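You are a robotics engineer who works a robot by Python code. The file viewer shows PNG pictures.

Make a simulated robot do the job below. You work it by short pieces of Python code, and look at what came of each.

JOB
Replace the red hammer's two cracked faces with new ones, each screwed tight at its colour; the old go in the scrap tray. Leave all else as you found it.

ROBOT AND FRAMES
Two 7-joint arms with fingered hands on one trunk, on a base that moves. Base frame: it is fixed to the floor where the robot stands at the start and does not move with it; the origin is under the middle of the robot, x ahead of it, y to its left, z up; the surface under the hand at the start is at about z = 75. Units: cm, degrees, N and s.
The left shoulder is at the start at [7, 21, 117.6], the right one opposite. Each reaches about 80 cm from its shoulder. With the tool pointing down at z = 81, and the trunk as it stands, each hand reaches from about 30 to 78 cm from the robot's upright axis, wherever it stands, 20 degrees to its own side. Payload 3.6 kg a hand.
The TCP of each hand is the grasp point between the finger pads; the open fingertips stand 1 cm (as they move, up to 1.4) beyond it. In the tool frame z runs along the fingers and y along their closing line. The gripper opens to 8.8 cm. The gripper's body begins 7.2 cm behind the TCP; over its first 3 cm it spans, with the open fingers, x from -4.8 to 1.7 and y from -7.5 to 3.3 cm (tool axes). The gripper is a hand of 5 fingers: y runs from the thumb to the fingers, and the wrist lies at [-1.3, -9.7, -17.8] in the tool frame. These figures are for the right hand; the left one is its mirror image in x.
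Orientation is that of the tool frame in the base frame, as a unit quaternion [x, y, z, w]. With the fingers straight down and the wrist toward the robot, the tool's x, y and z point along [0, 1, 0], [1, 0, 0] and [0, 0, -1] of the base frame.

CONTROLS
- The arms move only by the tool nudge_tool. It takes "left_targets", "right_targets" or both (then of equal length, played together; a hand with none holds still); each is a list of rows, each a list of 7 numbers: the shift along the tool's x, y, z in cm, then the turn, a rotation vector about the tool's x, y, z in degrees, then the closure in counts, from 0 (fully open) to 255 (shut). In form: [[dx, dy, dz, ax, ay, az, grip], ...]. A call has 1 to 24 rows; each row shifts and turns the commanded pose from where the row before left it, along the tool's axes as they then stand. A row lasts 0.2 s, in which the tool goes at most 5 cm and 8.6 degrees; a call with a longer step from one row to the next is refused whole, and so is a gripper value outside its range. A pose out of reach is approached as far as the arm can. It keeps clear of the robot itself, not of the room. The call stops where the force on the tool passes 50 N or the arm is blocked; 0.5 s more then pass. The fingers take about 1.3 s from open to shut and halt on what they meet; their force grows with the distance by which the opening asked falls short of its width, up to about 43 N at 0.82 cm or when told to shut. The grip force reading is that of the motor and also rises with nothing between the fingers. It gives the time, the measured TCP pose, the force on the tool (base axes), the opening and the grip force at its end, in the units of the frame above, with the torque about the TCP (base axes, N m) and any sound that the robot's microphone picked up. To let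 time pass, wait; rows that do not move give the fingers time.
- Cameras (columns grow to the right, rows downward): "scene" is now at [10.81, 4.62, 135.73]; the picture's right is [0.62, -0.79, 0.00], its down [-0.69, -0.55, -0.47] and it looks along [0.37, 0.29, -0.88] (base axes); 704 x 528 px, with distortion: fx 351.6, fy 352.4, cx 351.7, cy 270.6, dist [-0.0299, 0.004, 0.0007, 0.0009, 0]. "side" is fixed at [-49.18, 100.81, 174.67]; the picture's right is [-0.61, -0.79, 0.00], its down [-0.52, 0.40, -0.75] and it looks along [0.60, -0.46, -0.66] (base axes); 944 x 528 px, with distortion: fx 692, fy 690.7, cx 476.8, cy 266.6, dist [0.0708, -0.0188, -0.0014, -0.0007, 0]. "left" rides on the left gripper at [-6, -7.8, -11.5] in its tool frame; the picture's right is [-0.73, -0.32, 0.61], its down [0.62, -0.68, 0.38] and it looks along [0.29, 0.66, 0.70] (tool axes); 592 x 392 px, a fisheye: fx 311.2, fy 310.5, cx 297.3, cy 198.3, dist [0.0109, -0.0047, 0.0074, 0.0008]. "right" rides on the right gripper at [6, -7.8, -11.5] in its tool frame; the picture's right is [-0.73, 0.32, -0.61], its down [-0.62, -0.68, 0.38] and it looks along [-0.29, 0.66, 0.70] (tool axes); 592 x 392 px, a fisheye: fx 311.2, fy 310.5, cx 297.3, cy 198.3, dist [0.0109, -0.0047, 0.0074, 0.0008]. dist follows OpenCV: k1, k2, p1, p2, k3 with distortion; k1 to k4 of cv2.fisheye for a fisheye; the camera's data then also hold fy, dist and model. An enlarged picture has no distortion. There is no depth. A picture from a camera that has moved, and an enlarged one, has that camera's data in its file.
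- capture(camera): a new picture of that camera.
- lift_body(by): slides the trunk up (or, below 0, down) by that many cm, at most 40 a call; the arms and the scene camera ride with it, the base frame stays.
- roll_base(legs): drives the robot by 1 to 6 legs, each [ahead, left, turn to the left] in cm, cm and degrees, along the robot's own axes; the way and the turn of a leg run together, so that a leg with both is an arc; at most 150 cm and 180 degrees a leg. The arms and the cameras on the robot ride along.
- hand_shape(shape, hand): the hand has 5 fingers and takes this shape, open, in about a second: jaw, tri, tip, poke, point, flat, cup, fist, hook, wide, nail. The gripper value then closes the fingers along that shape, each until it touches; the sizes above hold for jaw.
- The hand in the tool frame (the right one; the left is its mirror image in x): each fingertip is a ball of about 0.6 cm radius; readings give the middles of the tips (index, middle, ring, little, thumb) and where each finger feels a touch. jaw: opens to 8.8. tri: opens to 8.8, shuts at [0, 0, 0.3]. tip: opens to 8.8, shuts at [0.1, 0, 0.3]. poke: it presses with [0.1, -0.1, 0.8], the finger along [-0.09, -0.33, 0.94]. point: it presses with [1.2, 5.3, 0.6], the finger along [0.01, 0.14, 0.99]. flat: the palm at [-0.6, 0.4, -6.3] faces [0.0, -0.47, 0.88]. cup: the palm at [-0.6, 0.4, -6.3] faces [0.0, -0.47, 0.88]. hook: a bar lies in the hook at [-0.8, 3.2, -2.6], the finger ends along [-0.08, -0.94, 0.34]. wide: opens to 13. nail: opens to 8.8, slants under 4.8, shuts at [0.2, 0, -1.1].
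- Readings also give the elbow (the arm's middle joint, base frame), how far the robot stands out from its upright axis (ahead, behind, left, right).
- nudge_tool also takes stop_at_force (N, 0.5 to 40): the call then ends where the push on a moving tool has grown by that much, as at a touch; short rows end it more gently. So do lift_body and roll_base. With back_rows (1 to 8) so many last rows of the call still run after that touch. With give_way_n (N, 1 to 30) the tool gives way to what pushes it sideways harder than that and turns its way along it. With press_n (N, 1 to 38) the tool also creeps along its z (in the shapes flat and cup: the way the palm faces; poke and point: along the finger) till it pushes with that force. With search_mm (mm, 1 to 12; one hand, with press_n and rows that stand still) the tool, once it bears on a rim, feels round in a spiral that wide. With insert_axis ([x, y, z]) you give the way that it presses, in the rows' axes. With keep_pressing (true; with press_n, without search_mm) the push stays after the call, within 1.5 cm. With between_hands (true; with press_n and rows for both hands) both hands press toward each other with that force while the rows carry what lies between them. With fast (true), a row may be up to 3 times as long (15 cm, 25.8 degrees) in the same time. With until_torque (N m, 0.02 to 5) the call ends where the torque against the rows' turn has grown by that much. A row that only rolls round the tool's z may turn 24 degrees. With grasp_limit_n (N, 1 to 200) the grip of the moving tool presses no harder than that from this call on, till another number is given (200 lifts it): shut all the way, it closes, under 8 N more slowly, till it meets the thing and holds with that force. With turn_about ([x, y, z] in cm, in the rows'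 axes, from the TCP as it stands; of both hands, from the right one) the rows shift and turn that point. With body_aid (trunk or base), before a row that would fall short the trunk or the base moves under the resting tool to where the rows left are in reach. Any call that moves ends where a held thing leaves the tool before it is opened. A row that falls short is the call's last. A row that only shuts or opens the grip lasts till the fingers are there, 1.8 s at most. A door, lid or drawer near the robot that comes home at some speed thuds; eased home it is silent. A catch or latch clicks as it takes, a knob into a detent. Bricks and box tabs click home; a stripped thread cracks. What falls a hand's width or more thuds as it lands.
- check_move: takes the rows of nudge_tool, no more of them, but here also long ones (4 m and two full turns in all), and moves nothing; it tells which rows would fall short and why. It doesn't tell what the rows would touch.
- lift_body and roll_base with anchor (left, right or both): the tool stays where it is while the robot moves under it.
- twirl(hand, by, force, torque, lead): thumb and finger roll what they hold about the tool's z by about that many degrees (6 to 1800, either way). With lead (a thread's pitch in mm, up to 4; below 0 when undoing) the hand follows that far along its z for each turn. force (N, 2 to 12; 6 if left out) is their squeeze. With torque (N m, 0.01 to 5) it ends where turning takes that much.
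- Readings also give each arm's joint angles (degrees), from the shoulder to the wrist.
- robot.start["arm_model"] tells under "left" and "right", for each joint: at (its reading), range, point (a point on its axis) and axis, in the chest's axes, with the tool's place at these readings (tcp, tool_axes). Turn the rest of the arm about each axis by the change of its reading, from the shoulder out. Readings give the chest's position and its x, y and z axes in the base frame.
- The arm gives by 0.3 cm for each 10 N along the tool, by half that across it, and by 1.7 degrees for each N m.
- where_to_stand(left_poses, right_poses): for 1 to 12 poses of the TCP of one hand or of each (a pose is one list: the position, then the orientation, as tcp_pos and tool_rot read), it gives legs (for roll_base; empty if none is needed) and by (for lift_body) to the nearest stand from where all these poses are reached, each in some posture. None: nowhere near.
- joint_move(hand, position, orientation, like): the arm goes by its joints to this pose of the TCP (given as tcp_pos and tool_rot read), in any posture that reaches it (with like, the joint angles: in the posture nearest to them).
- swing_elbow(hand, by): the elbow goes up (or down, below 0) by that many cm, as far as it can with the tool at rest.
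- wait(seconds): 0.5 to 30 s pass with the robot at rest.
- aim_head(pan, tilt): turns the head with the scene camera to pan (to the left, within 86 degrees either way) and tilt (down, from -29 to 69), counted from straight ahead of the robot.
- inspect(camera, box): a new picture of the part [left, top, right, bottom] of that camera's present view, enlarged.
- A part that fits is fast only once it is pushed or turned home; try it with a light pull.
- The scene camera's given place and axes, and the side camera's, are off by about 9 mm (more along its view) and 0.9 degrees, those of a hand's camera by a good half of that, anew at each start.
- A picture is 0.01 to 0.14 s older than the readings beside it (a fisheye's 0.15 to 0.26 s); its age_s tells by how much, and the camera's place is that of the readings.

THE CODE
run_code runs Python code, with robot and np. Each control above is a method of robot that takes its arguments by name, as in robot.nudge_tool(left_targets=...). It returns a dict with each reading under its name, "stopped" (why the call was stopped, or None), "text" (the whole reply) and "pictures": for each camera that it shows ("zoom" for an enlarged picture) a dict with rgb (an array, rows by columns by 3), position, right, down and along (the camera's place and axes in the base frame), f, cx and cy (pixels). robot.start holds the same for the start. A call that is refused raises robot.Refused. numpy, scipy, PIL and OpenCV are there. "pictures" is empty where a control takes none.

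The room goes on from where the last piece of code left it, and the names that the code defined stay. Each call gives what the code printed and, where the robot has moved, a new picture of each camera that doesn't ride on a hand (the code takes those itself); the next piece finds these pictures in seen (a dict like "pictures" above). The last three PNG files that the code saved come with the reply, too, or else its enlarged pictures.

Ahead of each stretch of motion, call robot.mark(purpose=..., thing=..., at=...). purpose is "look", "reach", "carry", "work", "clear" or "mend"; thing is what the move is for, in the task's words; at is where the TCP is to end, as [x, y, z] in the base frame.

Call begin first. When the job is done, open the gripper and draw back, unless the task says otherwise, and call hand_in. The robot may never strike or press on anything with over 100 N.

Request:
begin()

```text
The code runs in /workdir/runs/start0.
time: 0.0
left_tcp_pos: [27.03, 62.22, 87.85]
left_tool_rot: [0.707, 0.707, -0.002, 0.001]
left_force: [-0.2, 0.0, 0.5]
left_ft_torque: [-0.02, 0.01, -0.01]
left_finger_gap: 8.74
left_finger_force: 0.0
left_shape: jaw
left_fingertips: [[-0.4, 4.88, 0.16], [0.92, 5.05, 0.38], [2.26, 5.05, 0.04], [3.51, 4.75, -1.6], [0.01, -4.96, 0.15]]
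left_joint angles: [-46.4, 47.2, 61.1, 93.9, 83.4, -66.4, -36.4]
left_elbow: [-5.82, 45.22, 103.43]
right_tcp_pos: [56.82, 0.57, 106.93]
right_tool_rot: [0.707, 0.707, -0.002, 0.0]
right_force: [-0.6, -0.3, 0.1]
right_ft_torque: [0.02, 0.0, -0.03]
right_finger_gap: 8.75
right_finger_force: 0.2
right_shape: jaw
right_fingertips: [[0.46, 4.93, 0.24], [-0.98, 4.94, 0.38], [-2.33, 4.96, 0.04], [-3.63, 4.75, -1.54], [0.05, -5.0, 0.06]]
right_joint angles: [102.6, 18.7, -93.1, 93.2, -114.0, 80.8, -102.9]
right_elbow: [36.36, -27.94, 123.87]
trunk travel left (down, up): [-71.2, 22.8]
robot x, y, heading: [-0.15, -0.05, -0.1]
stands out: [63.2, 26.7, 68.6, 33.9]
chest position: [0.3, 0.29, 117.61]
chest axes: [[1.0, 0.0, -0.0018], [0.0, 1.0, -0.0017], [0.0018, 0.0017, 1.0]]
head pan, tilt: [38.3, 61.6]
at 0 s; pictures: scene, side
```

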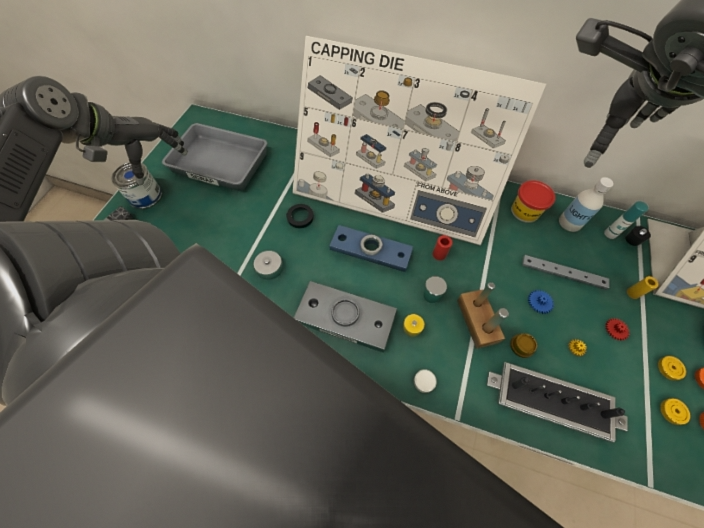

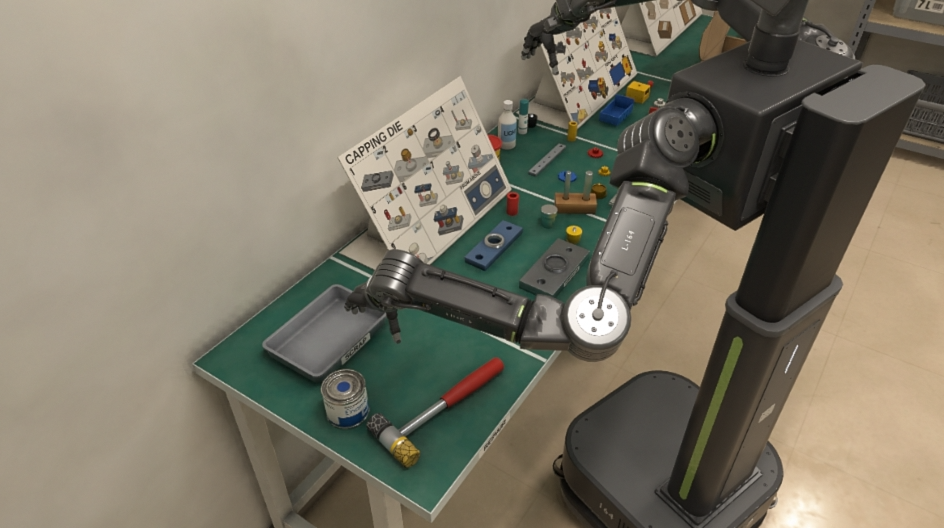

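```python
print(robot.start.keys())
print(robot.start['arm_model'])
r=robot.inspect(camera='side',box=[300,330,540,490])
print(r['text'])
r=robot.inspect(camera='side',box=[440,100,700,300])
r=robot.inspect(camera='scene',box=[230,180,480,410])
```

```text
dict_keys(['stopped', 'text', 'time', 'left_tcp_pos', 'left_tool_rot', 'left_force', 'left_ft_torque', 'left_finger_gap', 'left_finger_force', 'left_shape', 'left_fingertips', 'left_joint angles', 'left_elbow', 'right_tcp_pos', 'right_tool_rot', 'right_force', 'right_ft_torque', 'right_finger_gap', 'right_finger_force', 'right_shape', 'right_fingertips', 'right_joint angles', 'right_elbow', 'trunk travel left (down, up)', 'robot x, y, heading', 'stands out', 'chest position', 'chest axes', 'head pan, tilt', 'pictures', 'arm_model'])
{'left': {'at': [-46.4, 47.25, 61.09, 93.86, 83.41, -66.36, -36.39], 'range': [[-66.0, 170.0], [-23.0, 147.0], [-147.0, 147.0], [2.0, 144.0], [-164.0, 164.0], [-81.0, 81.0], [-172.0, 172.0]], 'point': [[6.79, 14.04, 0.05], [6.79, 20.83, 0.06], [2.28, 27.59, -4.24], [-5.94, 45.11, -14.01], [0.53, 52.42, -14.16], [16.96, 63.18, -11.65], [20.28, 63.19, -16.04]], 'axis': [[0.0, -1.0, -0.0017], [0.6908, 0.0012, -0.723], [0.4908, -0.7351, 0.4677], [0.3481, -0.3266, -0.8787], [-0.8299, -0.5433, -0.1269], [0.473, -0.8058, 0.3564], [-0.6038, -0.0019, 0.7971]], 'slides': [False, False, False, False, False, False, False], 'tcp': [26.69, 61.96, -29.41], 'tool_axes': [[0.0, 1.0, 0.0023], [1.0, 0.0, 0.0025], [0.0025, 0.0023, -1.0]]}, 'right': {'at': [102.59, 18.7, -93.07, 93.21, -113.99, 80.82, -102.89], 'range': [[-66.0, 170.0], [-23.0, 147.0], [-147.0, 147.0], [2.0, 144.0], [-164.0, 164.0], [-81.0, 81.0], [-172.0, 172.0]], 'point': [[6.79, -14.44, 0.0], [6.79, -21.23, -0.01], [15.3, -24.18, 1.9], [36.08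, -28.32, 6.41], [41.36, -20.13, 7.09], [46.74, -1.08, 7.25], [50.06, -1.06, 2.87]], 'axis': [[0.0, -1.0, -0.0017], [0.2196, 0.0017, -0.9756], [0.9241, -0.3209, 0.2075], [-0.2026, 0.049, 0.978], [0.2718, 0.9623, 0.0081], [-0.7771, 0.2244, -0.588], [0.6037, 0.002, -0.7972]], 'slides': [False, False, False, False, False, False, False], 'tcp': [56.47, 0.23, -10.5], 'tool_axes': [[-0.0001, 1.0, 0.0024], [1.0, 0.0001, 0.0024], [0.0024, 0.0024, -1.0]]}}
3.29 times; it has an f, cx and cy of its own
at 0 s; pictures: 002_zoom.png, 003_zoom.png, 004_zoom.png
```

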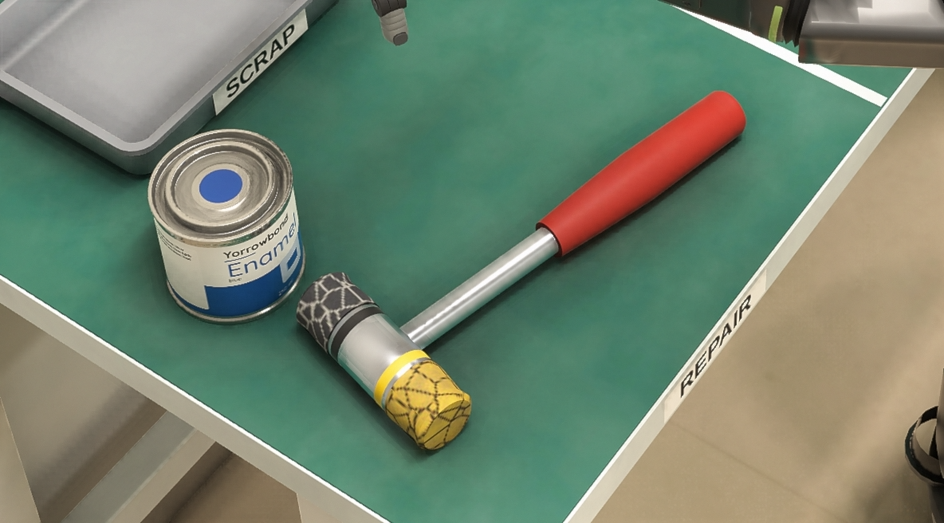

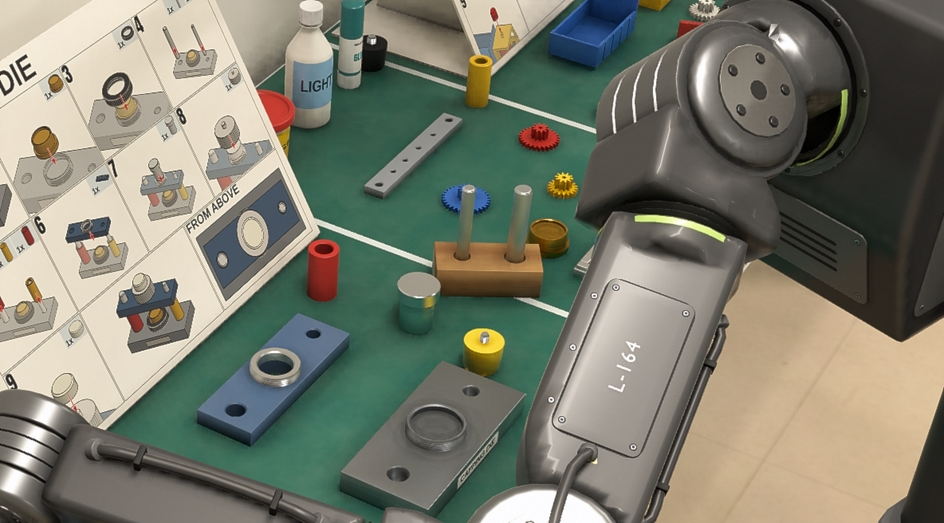

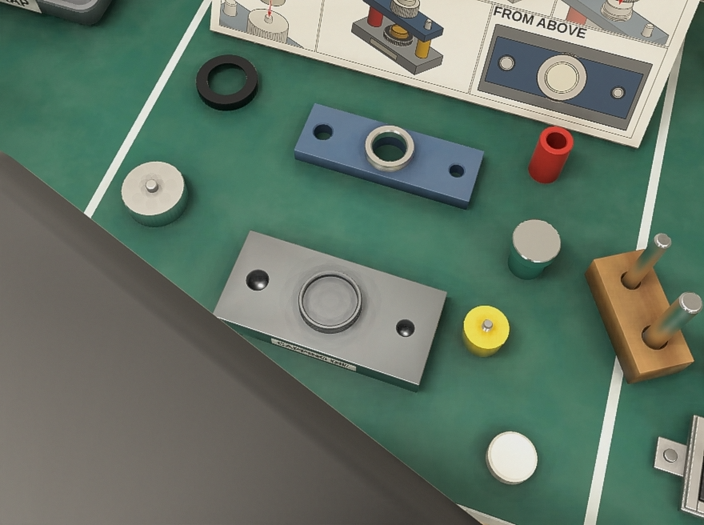

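```python
r=robot.inspect(camera='scene',box=[570,170,690,260])
r=robot.inspect(camera='side',box=[480,90,620,170])
r=robot.inspect(camera='side',box=[520,0,860,190])
```

```text
at 0 s; pictures: 005_zoom.png, 006_zoom.png, 007_zoom.png
```

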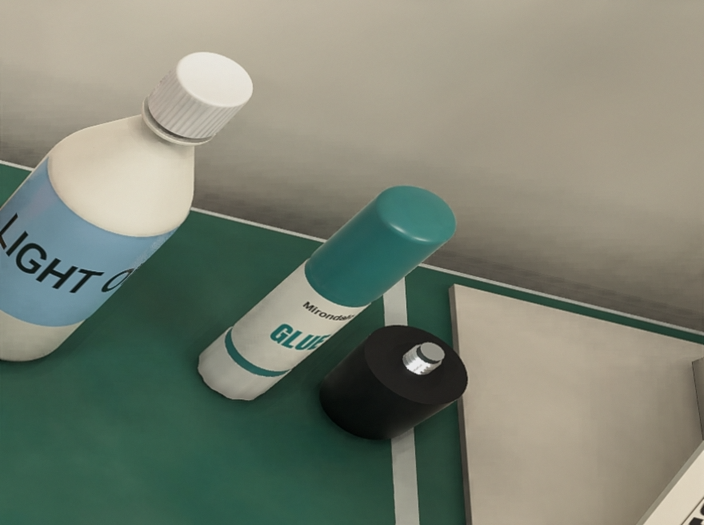

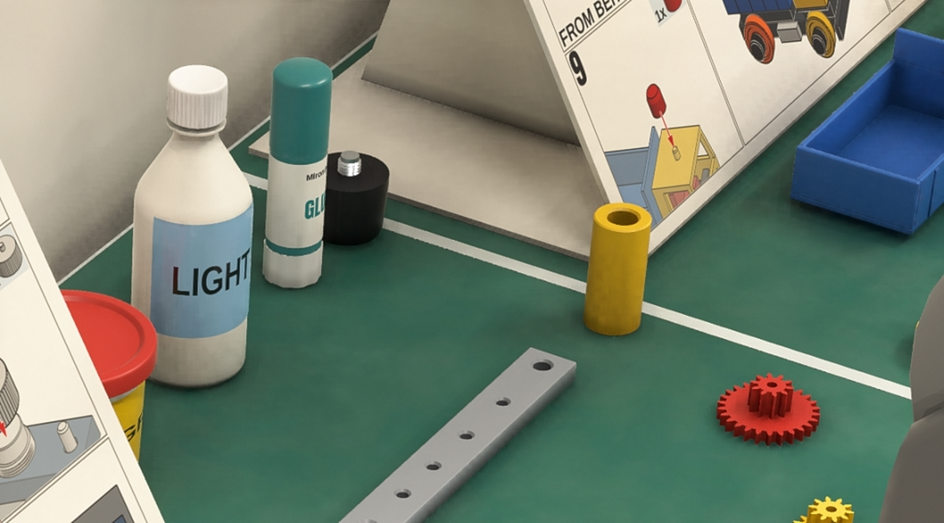

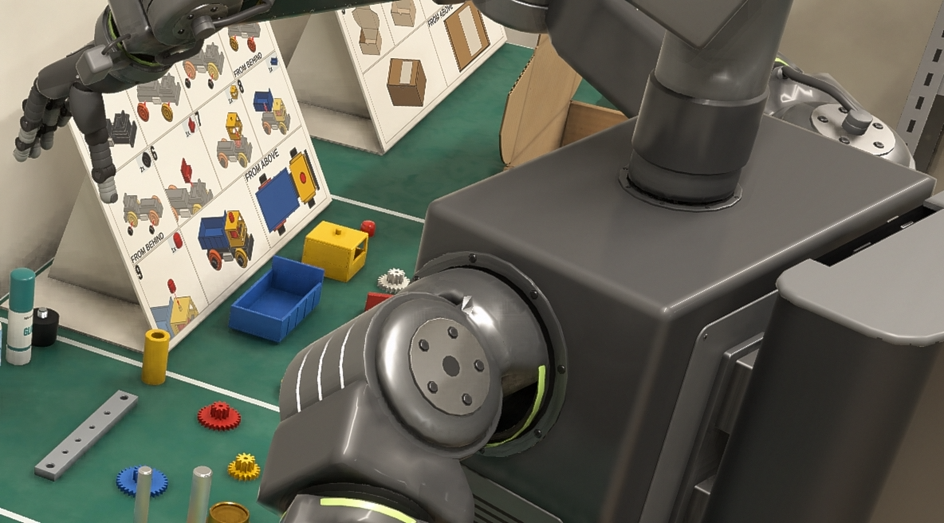

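```python
import cv2, numpy as np
from PIL import Image
from scipy.spatial.transform import Rotation as Rot
np.set_printoptions(precision=2,suppress=True,linewidth=150)
for k,v in robot.start['pictures'].items():
    print(k,{a:(b if a!='rgb' else b.shape) for a,b in v.items()})
z=robot.inspect(camera='side',box=[340,385,450,480])
print({a:(b if a!='rgb' else b.shape) for a,b in z['pictures']['zoom'].items()})
```

```text
scene {'position': array([ 10.81,   4.62, 135.73]), 'right': array([ 0.62, -0.79,  0.  ]), 'down': array([-0.69, -0.55, -0.47]), 'along': array([ 0.37,  0.29, -0.88]), 'f': 351.6, 'cx': 351.7, 'cy': 270.6, 'fy': 352.4, 'dist': array([-0.03,  0.  ,  0.  ,  0.  ,  0.  ]), 'model': 'radial', 'age_s': 0.026, 'rgb': (528, 704, 3)}
right {'position': array([ 49.15,   6.58, 118.43]), 'right': array([ 0.32, -0.73,  0.61]), 'down': array([-0.68, -0.62, -0.38]), 'along': array([ 0.66, -0.29, -0.7 ]), 'f': 311.2, 'cx': 297.3, 'cy': 198.3, 'fy': 310.5, 'dist': array([ 0.01, -0.  ,  0.01,  0.  ]), 'model': 'fisheye', 'age_s': 0.182, 'rgb': (392, 592, 3)}
left {'position': array([19.25, 56.37, 99.51]), 'right': array([-0.32, -0.73, -0.61]), 'down': array([-0.68,  0.62, -0.38]), 'along': array([ 0.66,  0.29, -0.7 ]), 'f': 311.2, 'cx': 297.3, 'cy': 198.3, 'fy': 310.5, 'dist': array([ 0.01, -0.  ,  0.01,  0.  ]), 'model': 'fisheye', 'age_s': 0.204, 'rgb': (392, 592, 3)}
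side {'position': array([-49.18, 100.81, 174.67]), 'right': array([-0.61, -0.79,  0.  ]), 'down': array([-0.52,  0.4 , -0.75]), 'along': array([ 0.6 , -0.46, -0.66]), 'f': 692.0, 'cx': 476.8, 'cy': 266.6, 'fy': 690.7, 'dist': array([ 0.07, -0.02, -0.  , -0.  ,  0.  ]), 'model': 'radial', 'age_s': 0.028, 'rgb': (528, 944, 3)}
{'position': array([-49.18, 100.81, 174.67]), 'right': array([-0.61, -0.79,  0.  ]), 'down': array([-0.52,  0.4 , -0.75]), 'along': array([ 0.6 , -0.46, -0.66]), 'f': 3829.2, 'cx': 922.2, 'cy': -653.9, 'age_s': 0.028, 'rgb': (523, 944, 3)}
at 0 s; pictures: 008_zoom.png
```

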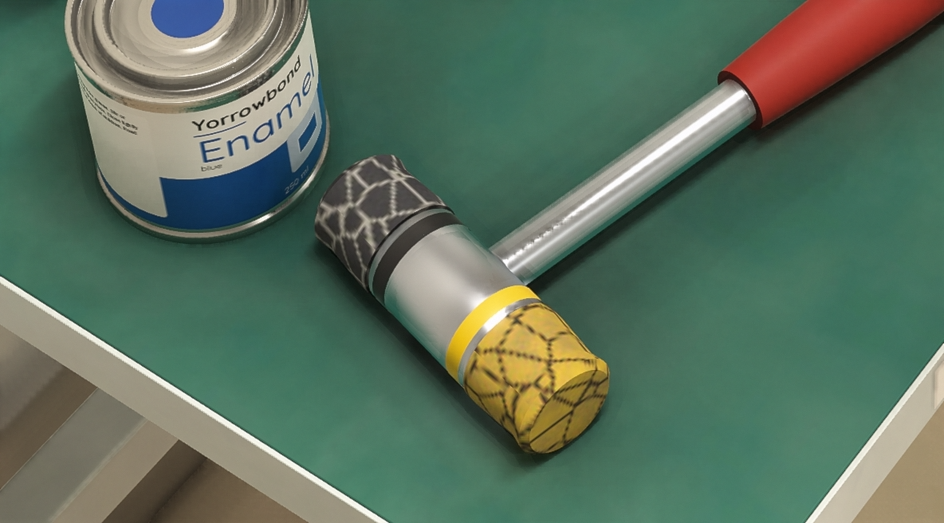

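```python
def ray(p,u,v):
    f=p['f']; fy=p.get('fy',f)
    K=np.array([[f,0,p['cx']],[0,fy,p['cy']],[0,0,1.]])
    pt=np.array([[[u,v]]],float)
    if 'dist' in p and p.get('dist') is not None:
        if p.get('model')=='fisheye':
            n=cv2.fisheye.undistortPoints(pt,K,np.array(p['dist'],float)[:4])[0,0]
        else:
            n=cv2.undistortPoints(pt,K,np.array(p['dist'],float))[0,0]
    else:
        n=np.array([(u-p['cx'])/f,(v-p['cy'])/fy])
    d=n[0]*np.array(p['right'])+n[1]*np.array(p['down'])+np.array(p['along'])
    return np.array(p['position'],float), d/np.linalg.norm(d)
def onz(p,u,v,z):
    o,d=ray(p,u,v); return o+d*(z-o[2])/d[2]
def proj(p,X):
    X=np.atleast_2d(np.array(X,float))-np.array(p['position'])
    Rm=np.array([p['right'],p['down'],p['along']])
    c=X@Rm.T
    f=p['f']; fy=p.get('fy',f)
    K=np.array([[f,0,p['cx']],[0,fy,p['cy']],[0,0,1.]])
    if 'dist' in p and p.get('dist') is not None:
        if p.get('model')=='fisheye':
            uv,_=cv2.fisheye.projectPoints(c.reshape(-1,1,3),np.zeros(3),np.zeros(3),K,np.array(p['dist'],float)[:4])
        else:
            uv,_=cv2.projectPoints(c.reshape(-1,1,3),np.zeros(3),np.zeros(3),K,np.array(p['dist'],float))
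        return uv.reshape(-1,2)
    return np.stack([c[:,0]/c[:,2]*f+p['cx'],c[:,1]/c[:,2]*fy+p['cy']],1)
def tri(*obs):
    A=np.zeros((3,3));b=np.zeros(3);rs=[]
    for p,u,v in obs:
        o,d=ray(p,u,v);M=np.eye(3)-np.outer(d,d);A+=M;b+=M@o;rs.append((o,M))
    X=np.linalg.solve(A,b)
    return X,[round(float(np.linalg.norm(M@(X-o))),2) for o,M in rs]
def save(p,name,scale=1):
    im=Image.fromarray(p['rgb'] if isinstance(p,dict) else p)
    if scale!=1: im=im.resize((int(im.width*scale),int(im.height*scale)),Image.LANCZOS)
    im.save(name)
def zoom(cam,box):
    return robot.inspect(camera=cam,box=[int(b) for b in box])['pictures']['zoom']
def cap(cam):
    return robot.capture(camera=cam)['pictures'][cam]
P0=robot.start['pictures']
np.set_printoptions(precision=4)
print(P0['side']['right'],P0['scene']['along'])
np.set_printoptions(precision=2)
save(P0['left'],'l.png',1.6);save(P0['right'],'r.png',1.6)
S=P0['side'];C=P0['scene']
for nm,a,b in [('yellow',(414,321),(573,230)),('red tube top',(445,241),(513,195)),('black stud',(642,230),(532,114)),('can top',(126,175),(344,386)),('steel top',(436,284),(549,209)),('tray corner',(267,143),(337,285))]:
    print(nm,tri((C,*a),(S,*b)))
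for nm,uv in [('corner near left',(432,519)),('corner far left',(194,363)),('front',(560,352)),('hammer head',(393,440)),('handle end',(499,364)),('far',(335,256))]:
    print(nm,onz(S,*uv,75),onz(S,*uv,76.7))
for uv in [(193,104),(704,497),(420,412),(95,220)]:
    print(uv,onz(C,*uv,75))
```

```text
[-0.6117 -0.7911  0.    ] [ 0.3722  0.2932 -0.8806]
yellow (array([33.82,  9.24, 79.46]), [0.29, 0.29])
red tube top (array([49.8 , 13.21, 81.51]), [0.52, 0.52])
black stud (array([ 76.  , -15.42,  81.3 ]), [0.59, 0.59])
can top (array([22.68, 72.57, 83.01]), [0.77, 0.77])
steel top (array([41.22,  9.85, 81.15]), [0.34, 0.34])
tray corner (array([49.49, 59.72, 79.21]), [0.72, 0.72])
corner near left [-1.17 72.37 75.  ] [-1.99 72.85 76.7 ]
corner far left [52.01 89.42 75.  ] [50.29 89.61 76.7 ]
front [11.92 33.38 75.  ] [10.87 34.53 76.7 ]
hammer head [14.63 69.43 75.  ] [13.54 69.97 76.7 ]
handle end [16.72 44.55 75.  ] [15.59 45.51 76.7 ]
far [63.64 53.48 75.  ] [61.71 54.29 76.7 ]
(193, 104) [49.87 89.62 75.  ]
(704, 497) [ 38.99 -40.18  75.  ]
(420, 412) [22.95  0.1  75.  ]
(95, 220) [11.79 76.25 75.  ]
at 0 s; pictures: l.png, r.png
```

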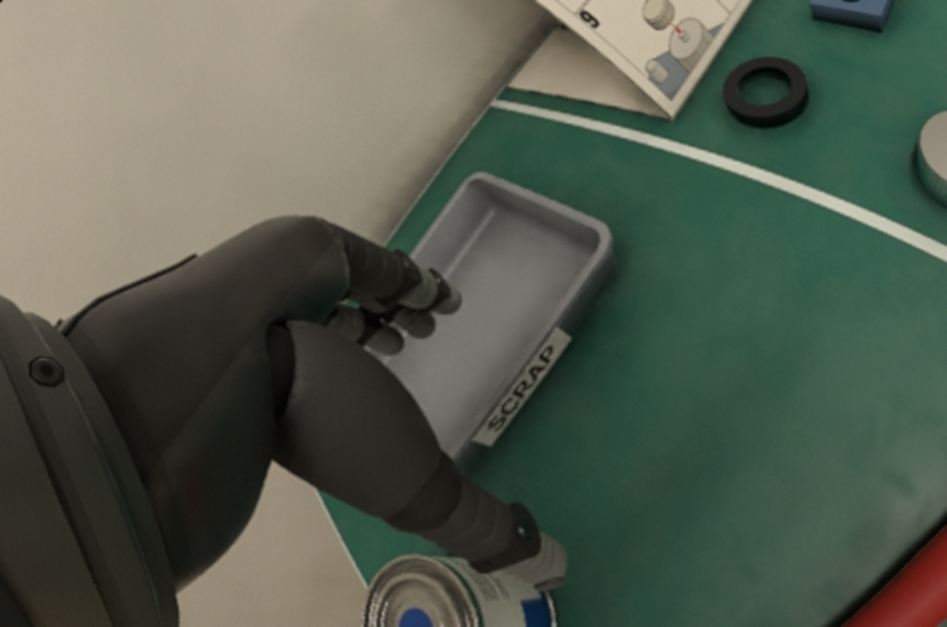

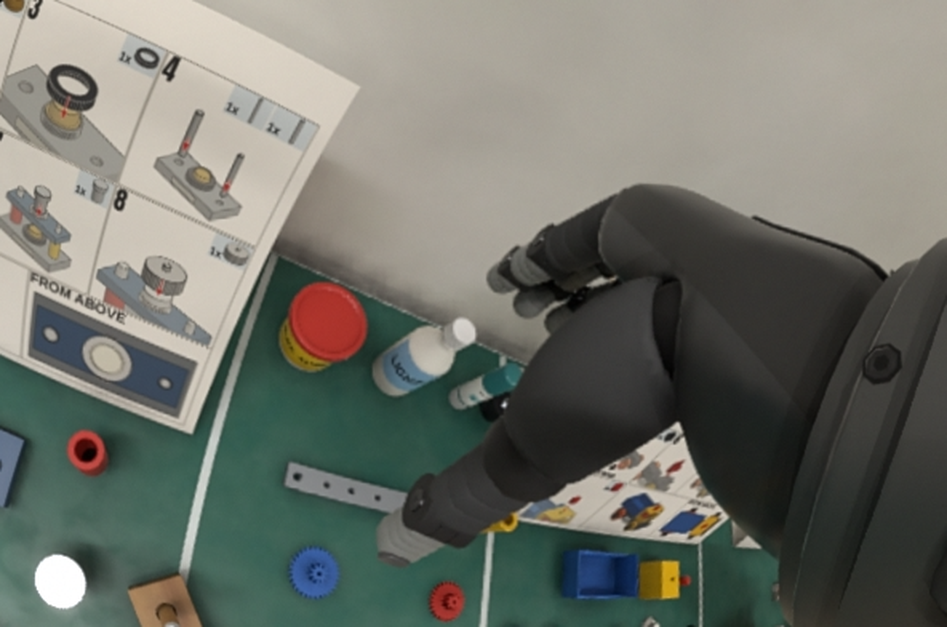

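```python
import time,os
print(os.getcwd())
Z={}
Z['c1']=zoom('scene',[560,20,704,180]);Z['s1']=zoom('side',[500,0,660,90]);Z['r1']=zoom('right',[170,150,370,350])
```

```text
/workdir/runs/start0
at 0 s; pictures: 009_zoom.png, 010_zoom.png, 011_zoom.png
```

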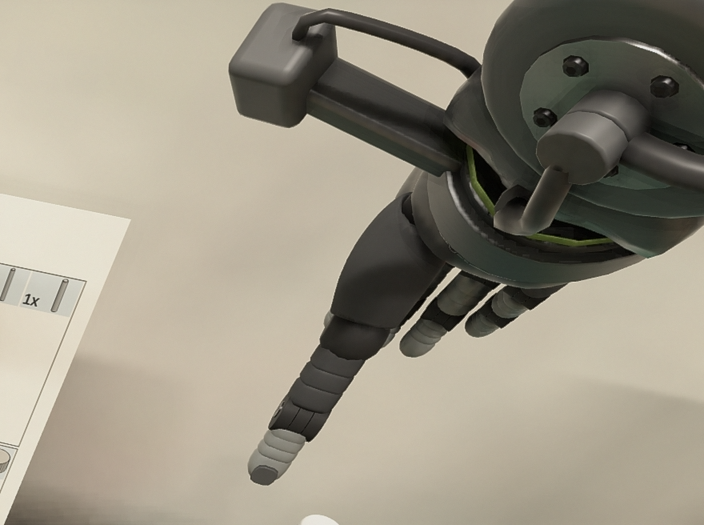

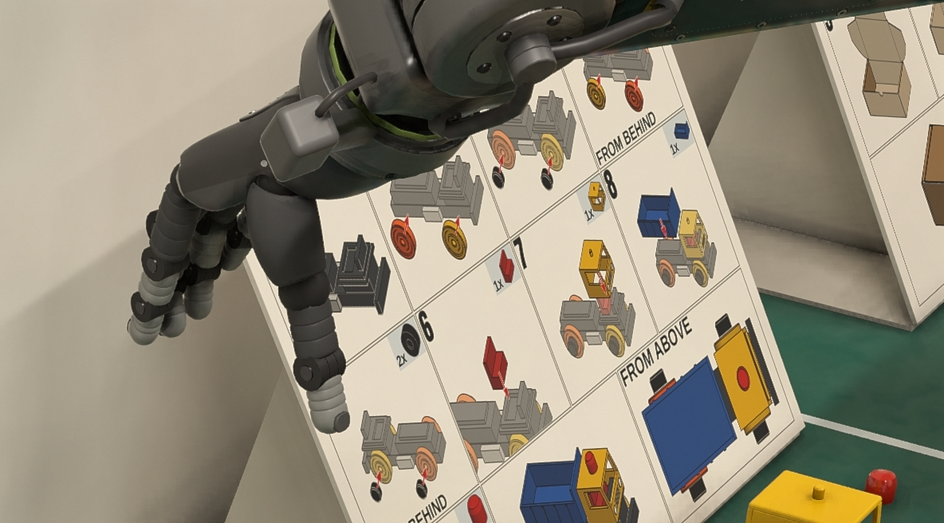

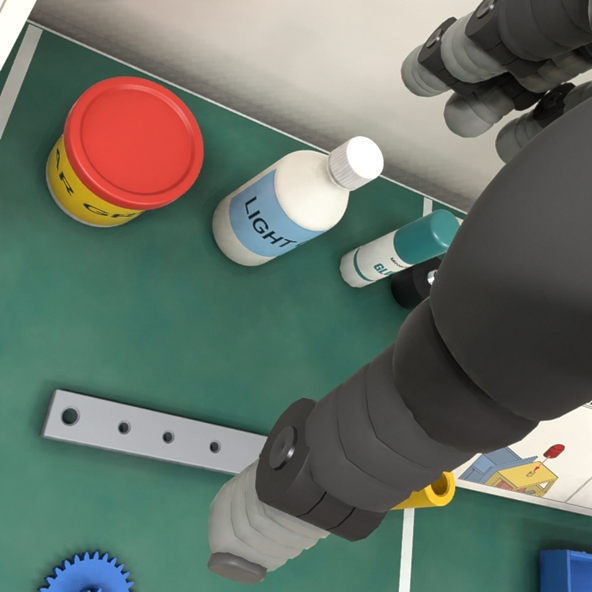

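```python
Z['c2']=zoom('scene',[490,170,690,370]);Z['s2']=zoom('side',[480,95,660,215]);Z['r2']=zoom('right',[0,230,300,392])
```

```text
at 0 s; pictures: 012_zoom.png, 013_zoom.png, 014_zoom.png
```

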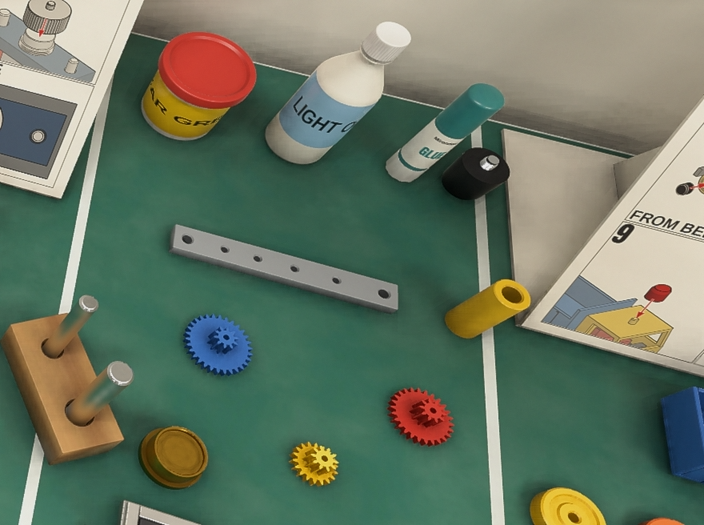

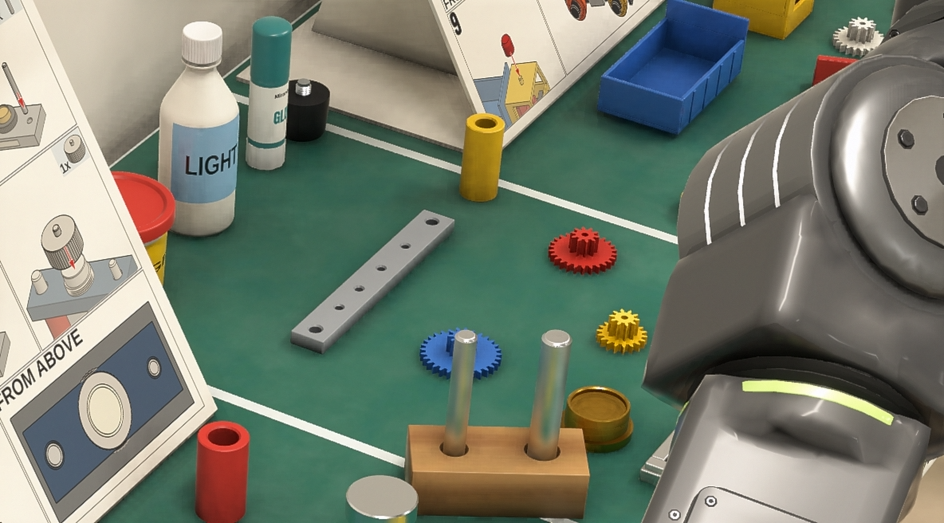

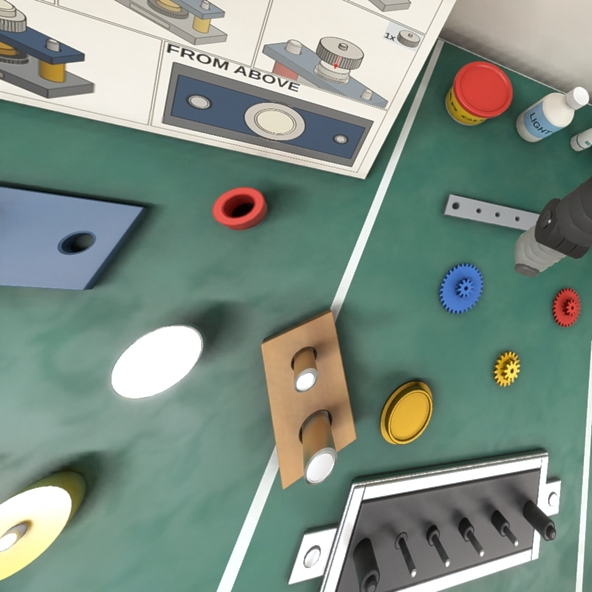

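```python
Z['c3']=zoom('scene',[90,95,330,275]);Z['s3']=zoom('side',[250,250,490,430]);Z['l3']=zoom('left',[200,0,592,392])
```

```text
at 0 s; pictures: 015_zoom.png, 016_zoom.png, 017_zoom.png
```

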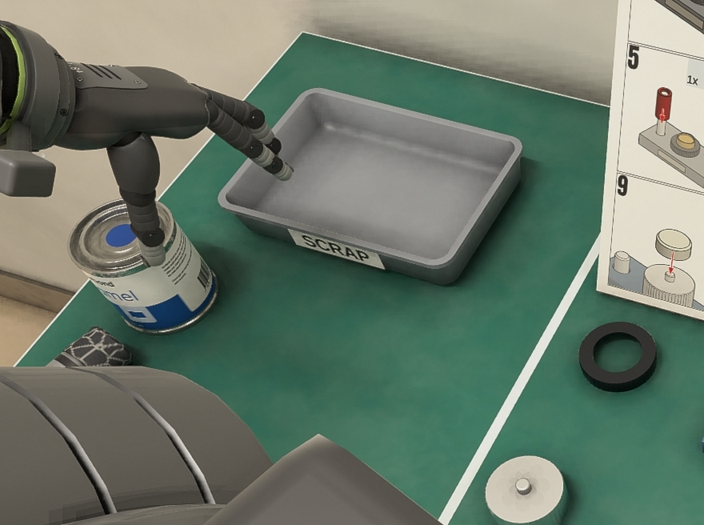

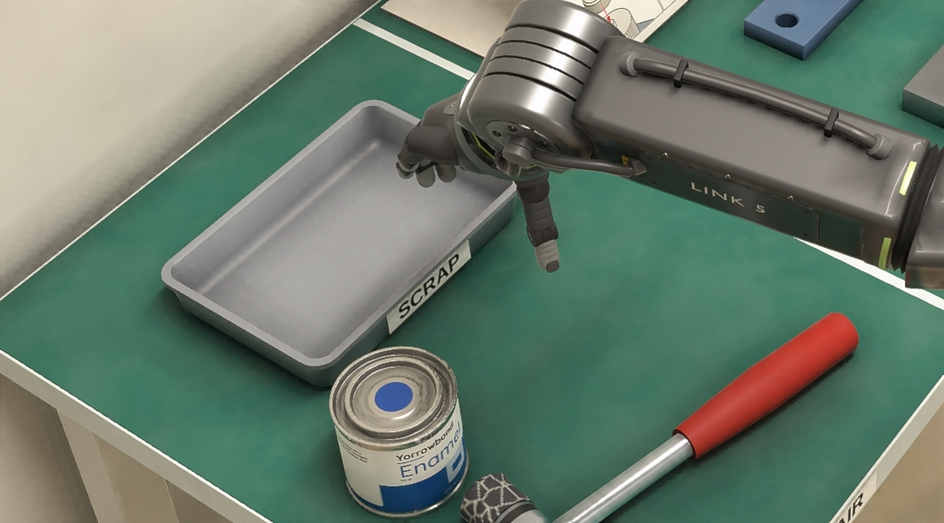

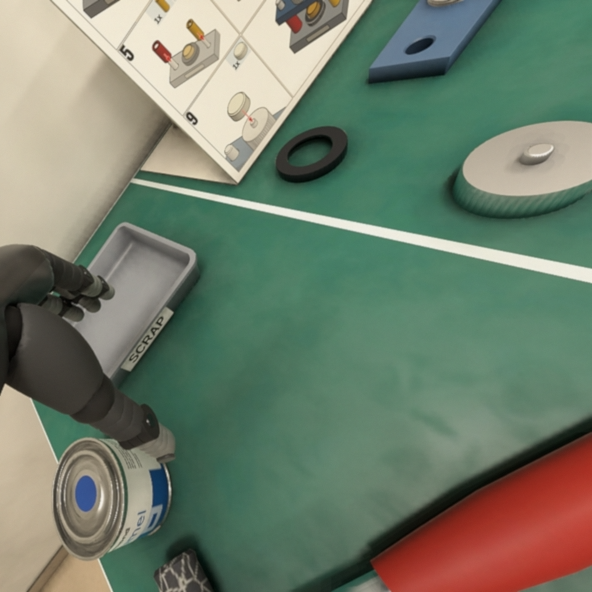

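```python
from scipy.optimize import least_squares
Z['c4']=zoom('scene',[230,180,480,410]);Z['s4']=zoom('side',[440,100,700,300])
for k in Z: Z[k]['cam']={'c':'scene','s':'side','r':'right','l':'left'}[k[0]]
def pose(r,h):
    return np.array(r[h+'_tcp_pos'],float),Rot.from_quat(r[h+'_tool_rot']).as_matrix()
def tips(r,h):
    p,R=pose(r,h); return p+np.array(r[h+'_fingertips'])@R.T
CAL={c:np.zeros(6) for c in ['scene','side','left','right']}
def corr(p,cal=None,cam=None):
    cal=CAL if cal is None else cal
    c=cal[cam or p['cam']]
    Rm=np.array([p['right'],p['down'],p['along']]).T
    R2=Rm@Rot.from_rotvec(np.radians(c[3:])).as_matrix()
    q=dict(p);q['position']=np.array(p['position'])+Rm@c[:3]
    q['right'],q['down'],q['along']=R2.T
    return q
tr=tips(robot.start,'right');tl=tips(robot.start,'left')
KNOWN={'rth':tr[4],'rin':tr[0],'rmi':tr[1],'rri':tr[2],'rli':tr[3],'lth':tl[4],'lin':tl[0]}
OBS=[]
def add(k,**kw):
    for n,uv in kw.items(): OBS.append((Z[k],n,uv))
add('c1',rth=(265,467),rri=(415,344),rli=(478,326))
add('s1',rth=(331,416),rin=(143,330))
add('r1',rin=(421,76),rmi=(466,117),rri=(515,142),rth=(240,545),oil=(366,158),b1=(70,416),b2=(124,428),b3=(168,437),b4=(215,447))
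add('c2',b1=(187,239),b2=(224,250),b3=(257,259),b4=(294,269),b5=(336,281),b6=(384,294),oil=(393,35),ytube=(512,294),kstud=(492,159),p1=(89,303),p2=(120,373),rg=(431,411),yg=(325,459),bg=(225,338))
add('s2',b1=(316,329),b2=(339,307),b3=(359,289),b4=(381,268),b5=(406,246),b6=(432,222),oil=(202,31),ytube=(485,122),kstud=(304,83),p1=(465,335),p2=(556,337),rg=(585,235),yg=(624,317),rtube=(224,436),steel=(382,496))
add('r2',rtube=(240,206),steel=(157,362),p1=(306,379),p2=(321,466),bg=(464,288),rg=(571,307),yg=(510,370),ystud=(8,540))
add('c4',rtube=(556,140),steel=(536,242),ystud=(488,324),g1=(257,279),g2=(405,327),u1=(323,132),u2=(456,171),knob=(152,185),ring=(227,80))
add('s4',ystud=(485,334),u1=(235,410),u2=(313,334),g1=(397,474),g2=(471,391))
add('c3',can=(122,235),ltl=(289,229),ltr=(378,254),lbr=(385,269),lth=(154,257),lin=(284,172))
add('s3',can=(393,397),ltl=(386,316),ltr=(469,240),lbr=(471,258),lth=(549,261),u1=(787,20))
add('l3',can=(86,493),ltr=(166,307),lbr=(173,312),ltl=(122,368),knob=(540,150),ring=(312,152),u1=(421,45),lin=(107,293),lth=(163,448))
def BA(OBS,KNOWN,verbose=True):
    names=sorted({n for _,n,_ in OBS if n not in KNOWN})
    cams=list(CAL)
    X0=[tri(*[(corr(p),*uv) for p,m,uv in OBS if m==n])[0] for n in names]
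    x0=np.concatenate([np.concatenate([CAL[c] for c in cams]),np.ravel(X0)])
    rays=[]
    for p,n,uv in OBS:
        o,d=ray(p,*uv);Rm=np.array([p['right'],p['down'],p['along']])
        rays.append((o,Rm,Rm@d))
    def res(x):
        Rc={c:Rot.from_rotvec(np.radians(x[6*i+3:6*i+6])).as_matrix() for i,c in enumerate(cams)}
        tc={c:x[6*i:6*i+3] for i,c in enumerate(cams)}
        P=dict(zip(names,x[24:].reshape(-1,3)));P.update(KNOWN)
        out=[]
        for (p,n,uv),(o,Rm,dc) in zip(OBS,rays):
            c=p['cam'];v=Rc[c].T@(Rm@(P[n]-o)-tc[c]);L=np.linalg.norm(v)
            sig=np.hypot(0.0012*L*(0.5 if c=='side' else 1),0.1 if n in KNOWN else 0.03)
            out+=list(np.cross(v,dc)/sig)
        for i,c in enumerate(cams):
            s=1 if c in('scene','side') else 0.55
            out+=list(x[6*i:6*i+3]/(np.array([.5,.5,.8])*s))+list(x[6*i+3:6*i+6]/(0.55*s))
        return np.array(out)
    s=least_squares(res,x0,loss='soft_l1',f_scale=2)
    for i,c in enumerate(cams): CAL[c]=s.x[6*i:6*i+6].copy()
    r=res(s.x)[:3*len(OBS)].reshape(-1,3);e=np.linalg.norm(r,axis=1)
    if verbose:
        print('rms',np.sqrt((e**2).mean()),[(p['cam'],n,round(a,1)) for (p,n,_),a in zip(OBS,e) if a>2])
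        print(CAL)
    return dict(zip(names,s.x[24:].reshape(-1,3)))
PT=BA(OBS,KNOWN)
for n in PT: print(n,PT[n])
save(np.zeros((8,8,3),np.uint8),'x.png')
```

```text
rms 0.6713901846688882 []
{'scene': array([ 0.53,  0.05, -0.93, -0.09,  0.22,  0.42]), 'side': array([ 0.33,  0.24, -0.47, -0.24,  0.04,  0.03]), 'left': array([ 0.09, -0.17, -0.03,  0.05,  0.16, -0.07]), 'right': array([ 0.23,  0.56, -0.05, -0.26, -0.51, -0.33])}
b1 [60.12 -2.89 75.72]
b2 [61.02 -5.57 75.69]
b3 [61.83 -7.89 75.65]
b4 [ 62.7  -10.48  75.69]
b5 [ 63.64 -13.35  75.68]
b6 [ 64.85 -16.63  75.58]
bg [53.52 -8.39 76.34]
can [23.36 72.77 81.84]
g1 [26.39 24.93 77.09]
g2 [30.36 13.12 77.08]
knob [27.38 37.43 77.66]
kstud [ 79.05 -18.28  78.52]
lbr [35.38 61.   75.84]
ltl [32.79 68.54 77.4 ]
ltr [35.3  60.99 77.52]
oil [75.   -6.09 87.8 ]
p1 [44.29  1.14 85.18]
p2 [41.18 -2.59 85.18]
rg [ 57.16 -22.1   76.27]
ring [40.23 40.79 75.86]
rtube [50.75 12.22 79.82]
steel [41.79  8.73 79.42]
u1 [41.05 29.83 76.45]
u2 [45.01 18.1  76.42]
yg [ 49.16 -17.32  76.37]
ystud [34.08  8.06 78.37]
ytube [ 66.61 -22.31  79.8 ]
at 0 s; pictures: x.png
```

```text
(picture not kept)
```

```python
def zc(cam,box):
    p=zoom(cam,box);p['cam']=cam;return p
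def cc(cam):
    p=cap(cam);p['cam']=cam;return p
def circle(c,ax,r,n=48):
    ax=np.array(ax,float);ax/=np.linalg.norm(ax)
    a=np.cross(ax,[0.3,0.5,0.81]);a/=np.linalg.norm(a);b=np.cross(ax,a)
    t=np.linspace(0,2*np.pi,n+1)[:,None]
    return np.array(c)+r*(np.cos(t)*a+np.sin(t)*b)
def draw(p,curves,name=None,col=(255,0,255),raw=False):
    im=np.ascontiguousarray(p['rgb']).copy();q=p if raw else corr(p)
    for cv in curves:
        uv=proj(q,cv)
        if len(uv)==1: cv2.circle(im,tuple(int(round(a*16)) for a in uv[0]),48,col,1,cv2.LINE_AA,4)
        else: cv2.polylines(im,[np.round(uv*16).astype(np.int32)],False,col,1,cv2.LINE_AA,4)
    if name: Image.fromarray(im).save(name)
    return im
def T(*obs): return tri(*[(corr(p),u,v) for p,u,v in obs])
def O(p,u,v,z): return onz(corr(p),u,v,z)
c2,s2=Z['c2'],Z['s2']
print('glue top',T((c2,486,97),(s2,272,27)),'glue base',O(c2,404,167,75),O(s2,265,158,75))
print('oil base',O(c2,296,138,75),O(s2,204,216,75))
print('plate back corner',T((c2,503,129),(s2,237,77)))
print('board corner',T((c2,522,325),(s2,501,147)))
print('board edge',O(c2,704,95,90),)
zs=zc('side',[500,20,600,140]); zk=zc('scene',[600,190,704,300]); zy=zc('side',[550,215,600,250])
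K=np.array([79.05,-18.28]);Y=np.array([34.08,8.06])
def face(xy,r=1.75,h=2.6,sh=3.5):
    return [circle([*xy,75],[0,0,1],r),circle([*xy,75+h],[0,0,1],r),circle([*xy,75+sh],[0,0,1],.4)]
draw(zs,face(K),'a.png');draw(zk,face(K),'b.png');draw(zy,face(Y),'c.png')
```

```text
glue top (array([ 77.67, -14.09,  84.34]), [0.01, 0.01]) glue base [ 78.04 -14.15  75.  ] [ 77.79 -14.15  75.  ]
oil base [75.44 -6.03 75.  ] [74.75 -6.52 75.  ]
plate back corner (array([ 86.82, -19.4 ,  75.14]), [0.02, 0.02])
board corner (array([ 67.63, -25.11,  76.56]), [0.0, 0.0])
board edge [ 79.3  -23.31  90.  ]
at 0 s; pictures: a.png, b.png, c.png
```

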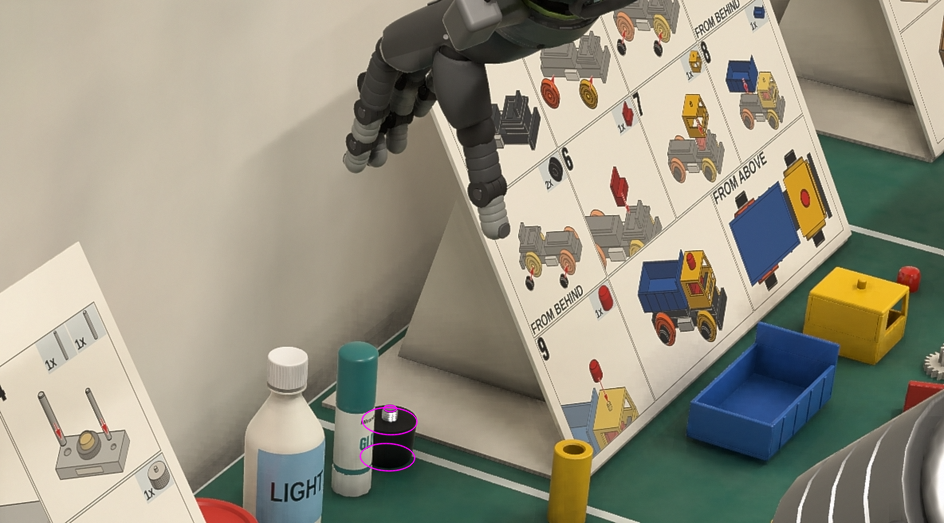

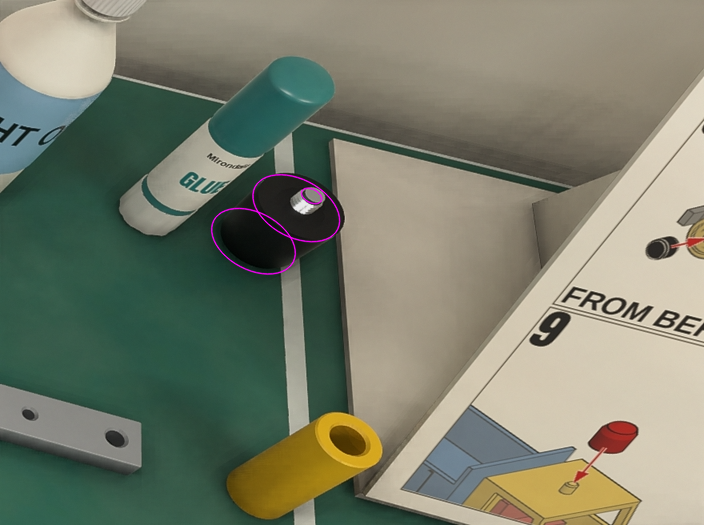

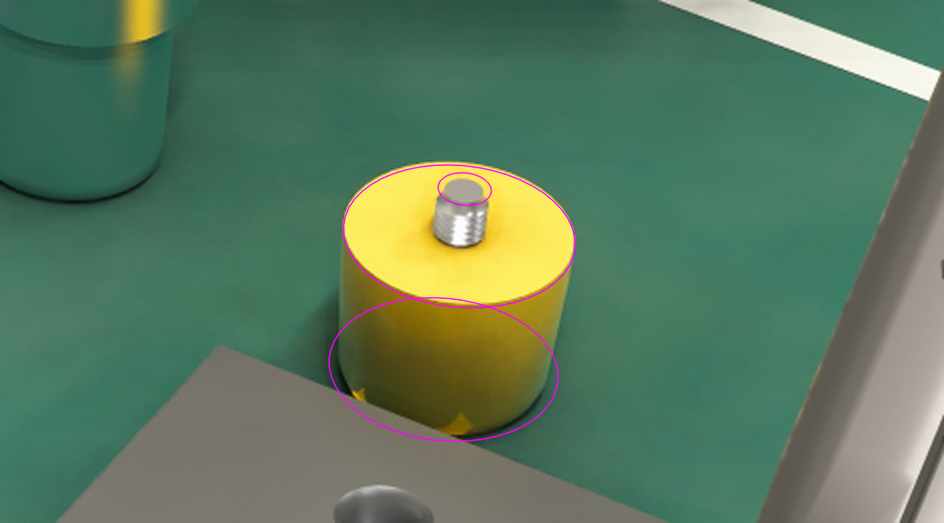

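```python
S=dict(P0['side'],cam='side');C=dict(P0['scene'],cam='scene');RC=dict(P0['right'],cam='right');LC=dict(P0['left'],cam='left')
def plane(p,a,b):
    q=corr(p);o,d1=ray(q,*a);_,d2=ray(q,*b);n=np.cross(d1,d2);n/=np.linalg.norm(n);return n,o
def line2(pl1,pl2):
    (n1,o1),(n2,o2)=pl1,pl2;d=np.cross(n1,n2);d/=np.linalg.norm(d)
    X=np.linalg.solve(np.array([n1,n2,[0,0,1]]),[n1@o1,n2@o2,76.5]);return X,d*np.sign(d[2])
print('truck board left edge',line2(plane(zs,(592,476),(435,115)),plane(zk,(357,494),(704,72))))
cn=O(S,432,519,75);cf=O(Z['c3'],303,32,75);print('corners',cn,cf)
fe=[O(C,704,497,75),O(C,420,412,75),O(S,560,352,75),cn];print(fe)
print('capping sign',T((C,306,37),(S,338,156)),T((C,545,85),(S,462,76)),T((C,482,244),(S,511,191)),T((Z['c3'],597,290),(Z['l3'],238,183)))
AM=robot.start['arm_model']
def fk(h,q,full=False):
    m=AM[h];R=np.eye(3);t=np.zeros(3);pts=[];axs=[]
    for i in range(7):
        a=np.array(m['axis'][i]);a=a/np.linalg.norm(a);p=np.array(m['point'][i])
        pts.append(R@p+t);axs.append(R@a)
        Ri=Rot.from_rotvec(a*np.radians(q[i]-m['at'][i])).as_matrix()
        t=R@(p-Ri@p)+t;R=R@Ri
    P=R@np.array(m['tcp'])+t;Rt=R@np.array(m['tool_axes']).T
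    return (P,Rt,np.array(pts),np.array(axs)) if full else (P,Rt)
for h in('left','right'):
    P,Rt,pts,axs=fk(h,robot.start[h+'_joint angles'],True);print(h,P+robot.start['chest position'],(pts-P)@Rt,np.linalg.norm(pts[3]-pts[1]),np.linalg.norm(pts[5]-pts[3]))
print(fk('left',[0]*7,True))
zoom('side',[150,330,700,528]);zoom('side',[640,0,944,330]);
```

```text
truck board left edge (array([ 66.58, -24.63,  76.5 ]), array([0.55, 0.12, 0.82]))
corners [-2.19 72.66 75.  ] [50.64 89.68 75.  ]
[array([ 38.86, -41.77,  75.  ]), array([22.94, -0.83, 75.  ]), array([10.77, 33.79, 75.  ]), array([-2.19, 72.66, 75.  ])]
capping sign (array([ 58.35,  51.15, 101.54]), [0.21, 0.21]) (array([ 71.1 ,  11.52, 101.74]), [0.02, 0.02]) (array([58.27,  6.5 , 74.7 ]), [0.26, 0.26]) (array([44.21, 46.54, 75.45]), [0.02, 0.02])
left [26.97 62.23 88.19] [[-47.85 -19.8  -29.61]
 [-41.06 -19.8  -29.61]
 [-34.31 -24.33 -25.3 ]
 [-16.82 -32.58 -15.5 ]
 [ -9.51 -26.12 -15.33]
 [  1.26  -9.69 -17.78]
 [  1.26  -6.38 -13.38]] 30.814545261470375 29.266098146892503
right [ 56.78   0.51 107.1 ] [[-14.63 -49.67 -10.67]
 [-21.42 -49.67 -10.67]
 [-24.37 -41.15 -12.57]
 [-28.5  -20.36 -17.03]
 [-20.31 -15.08 -17.68]
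 [ -1.27  -9.69 -17.78]
 [ -1.26  -6.38 -13.39]] 30.812150229665733 29.263608803728655
(array([  3.96,  19.72, -79.77]), array([[-0. ,  0.8, -0.6],
       [ 1. ,  0. ,  0. ],
       [ 0. , -0.6, -0.8]]), array([[  6.79,  14.04,   0.05],
       [  6.79,  20.83,   0.06],
       [  6.81,  20.85,  -9.13],
       [  9.75,  20.88, -30.61],
       [  6.87,  20.9 , -39.94],
       [  6.9 ,  20.94, -59.74],
       [  6.9 ,  20.95, -65.24]]), array([[ 0., -1., -0.],
       [ 1., -0.,  0.],
       [-0., -0.,  1.],
       [ 0., -1., -0.],
       [-0., -0.,  1.],
       [ 0., -1., -0.],
       [-0., -0.,  1.]]))
at 0 s; pictures: 023_zoom.png, 024_zoom.png
```

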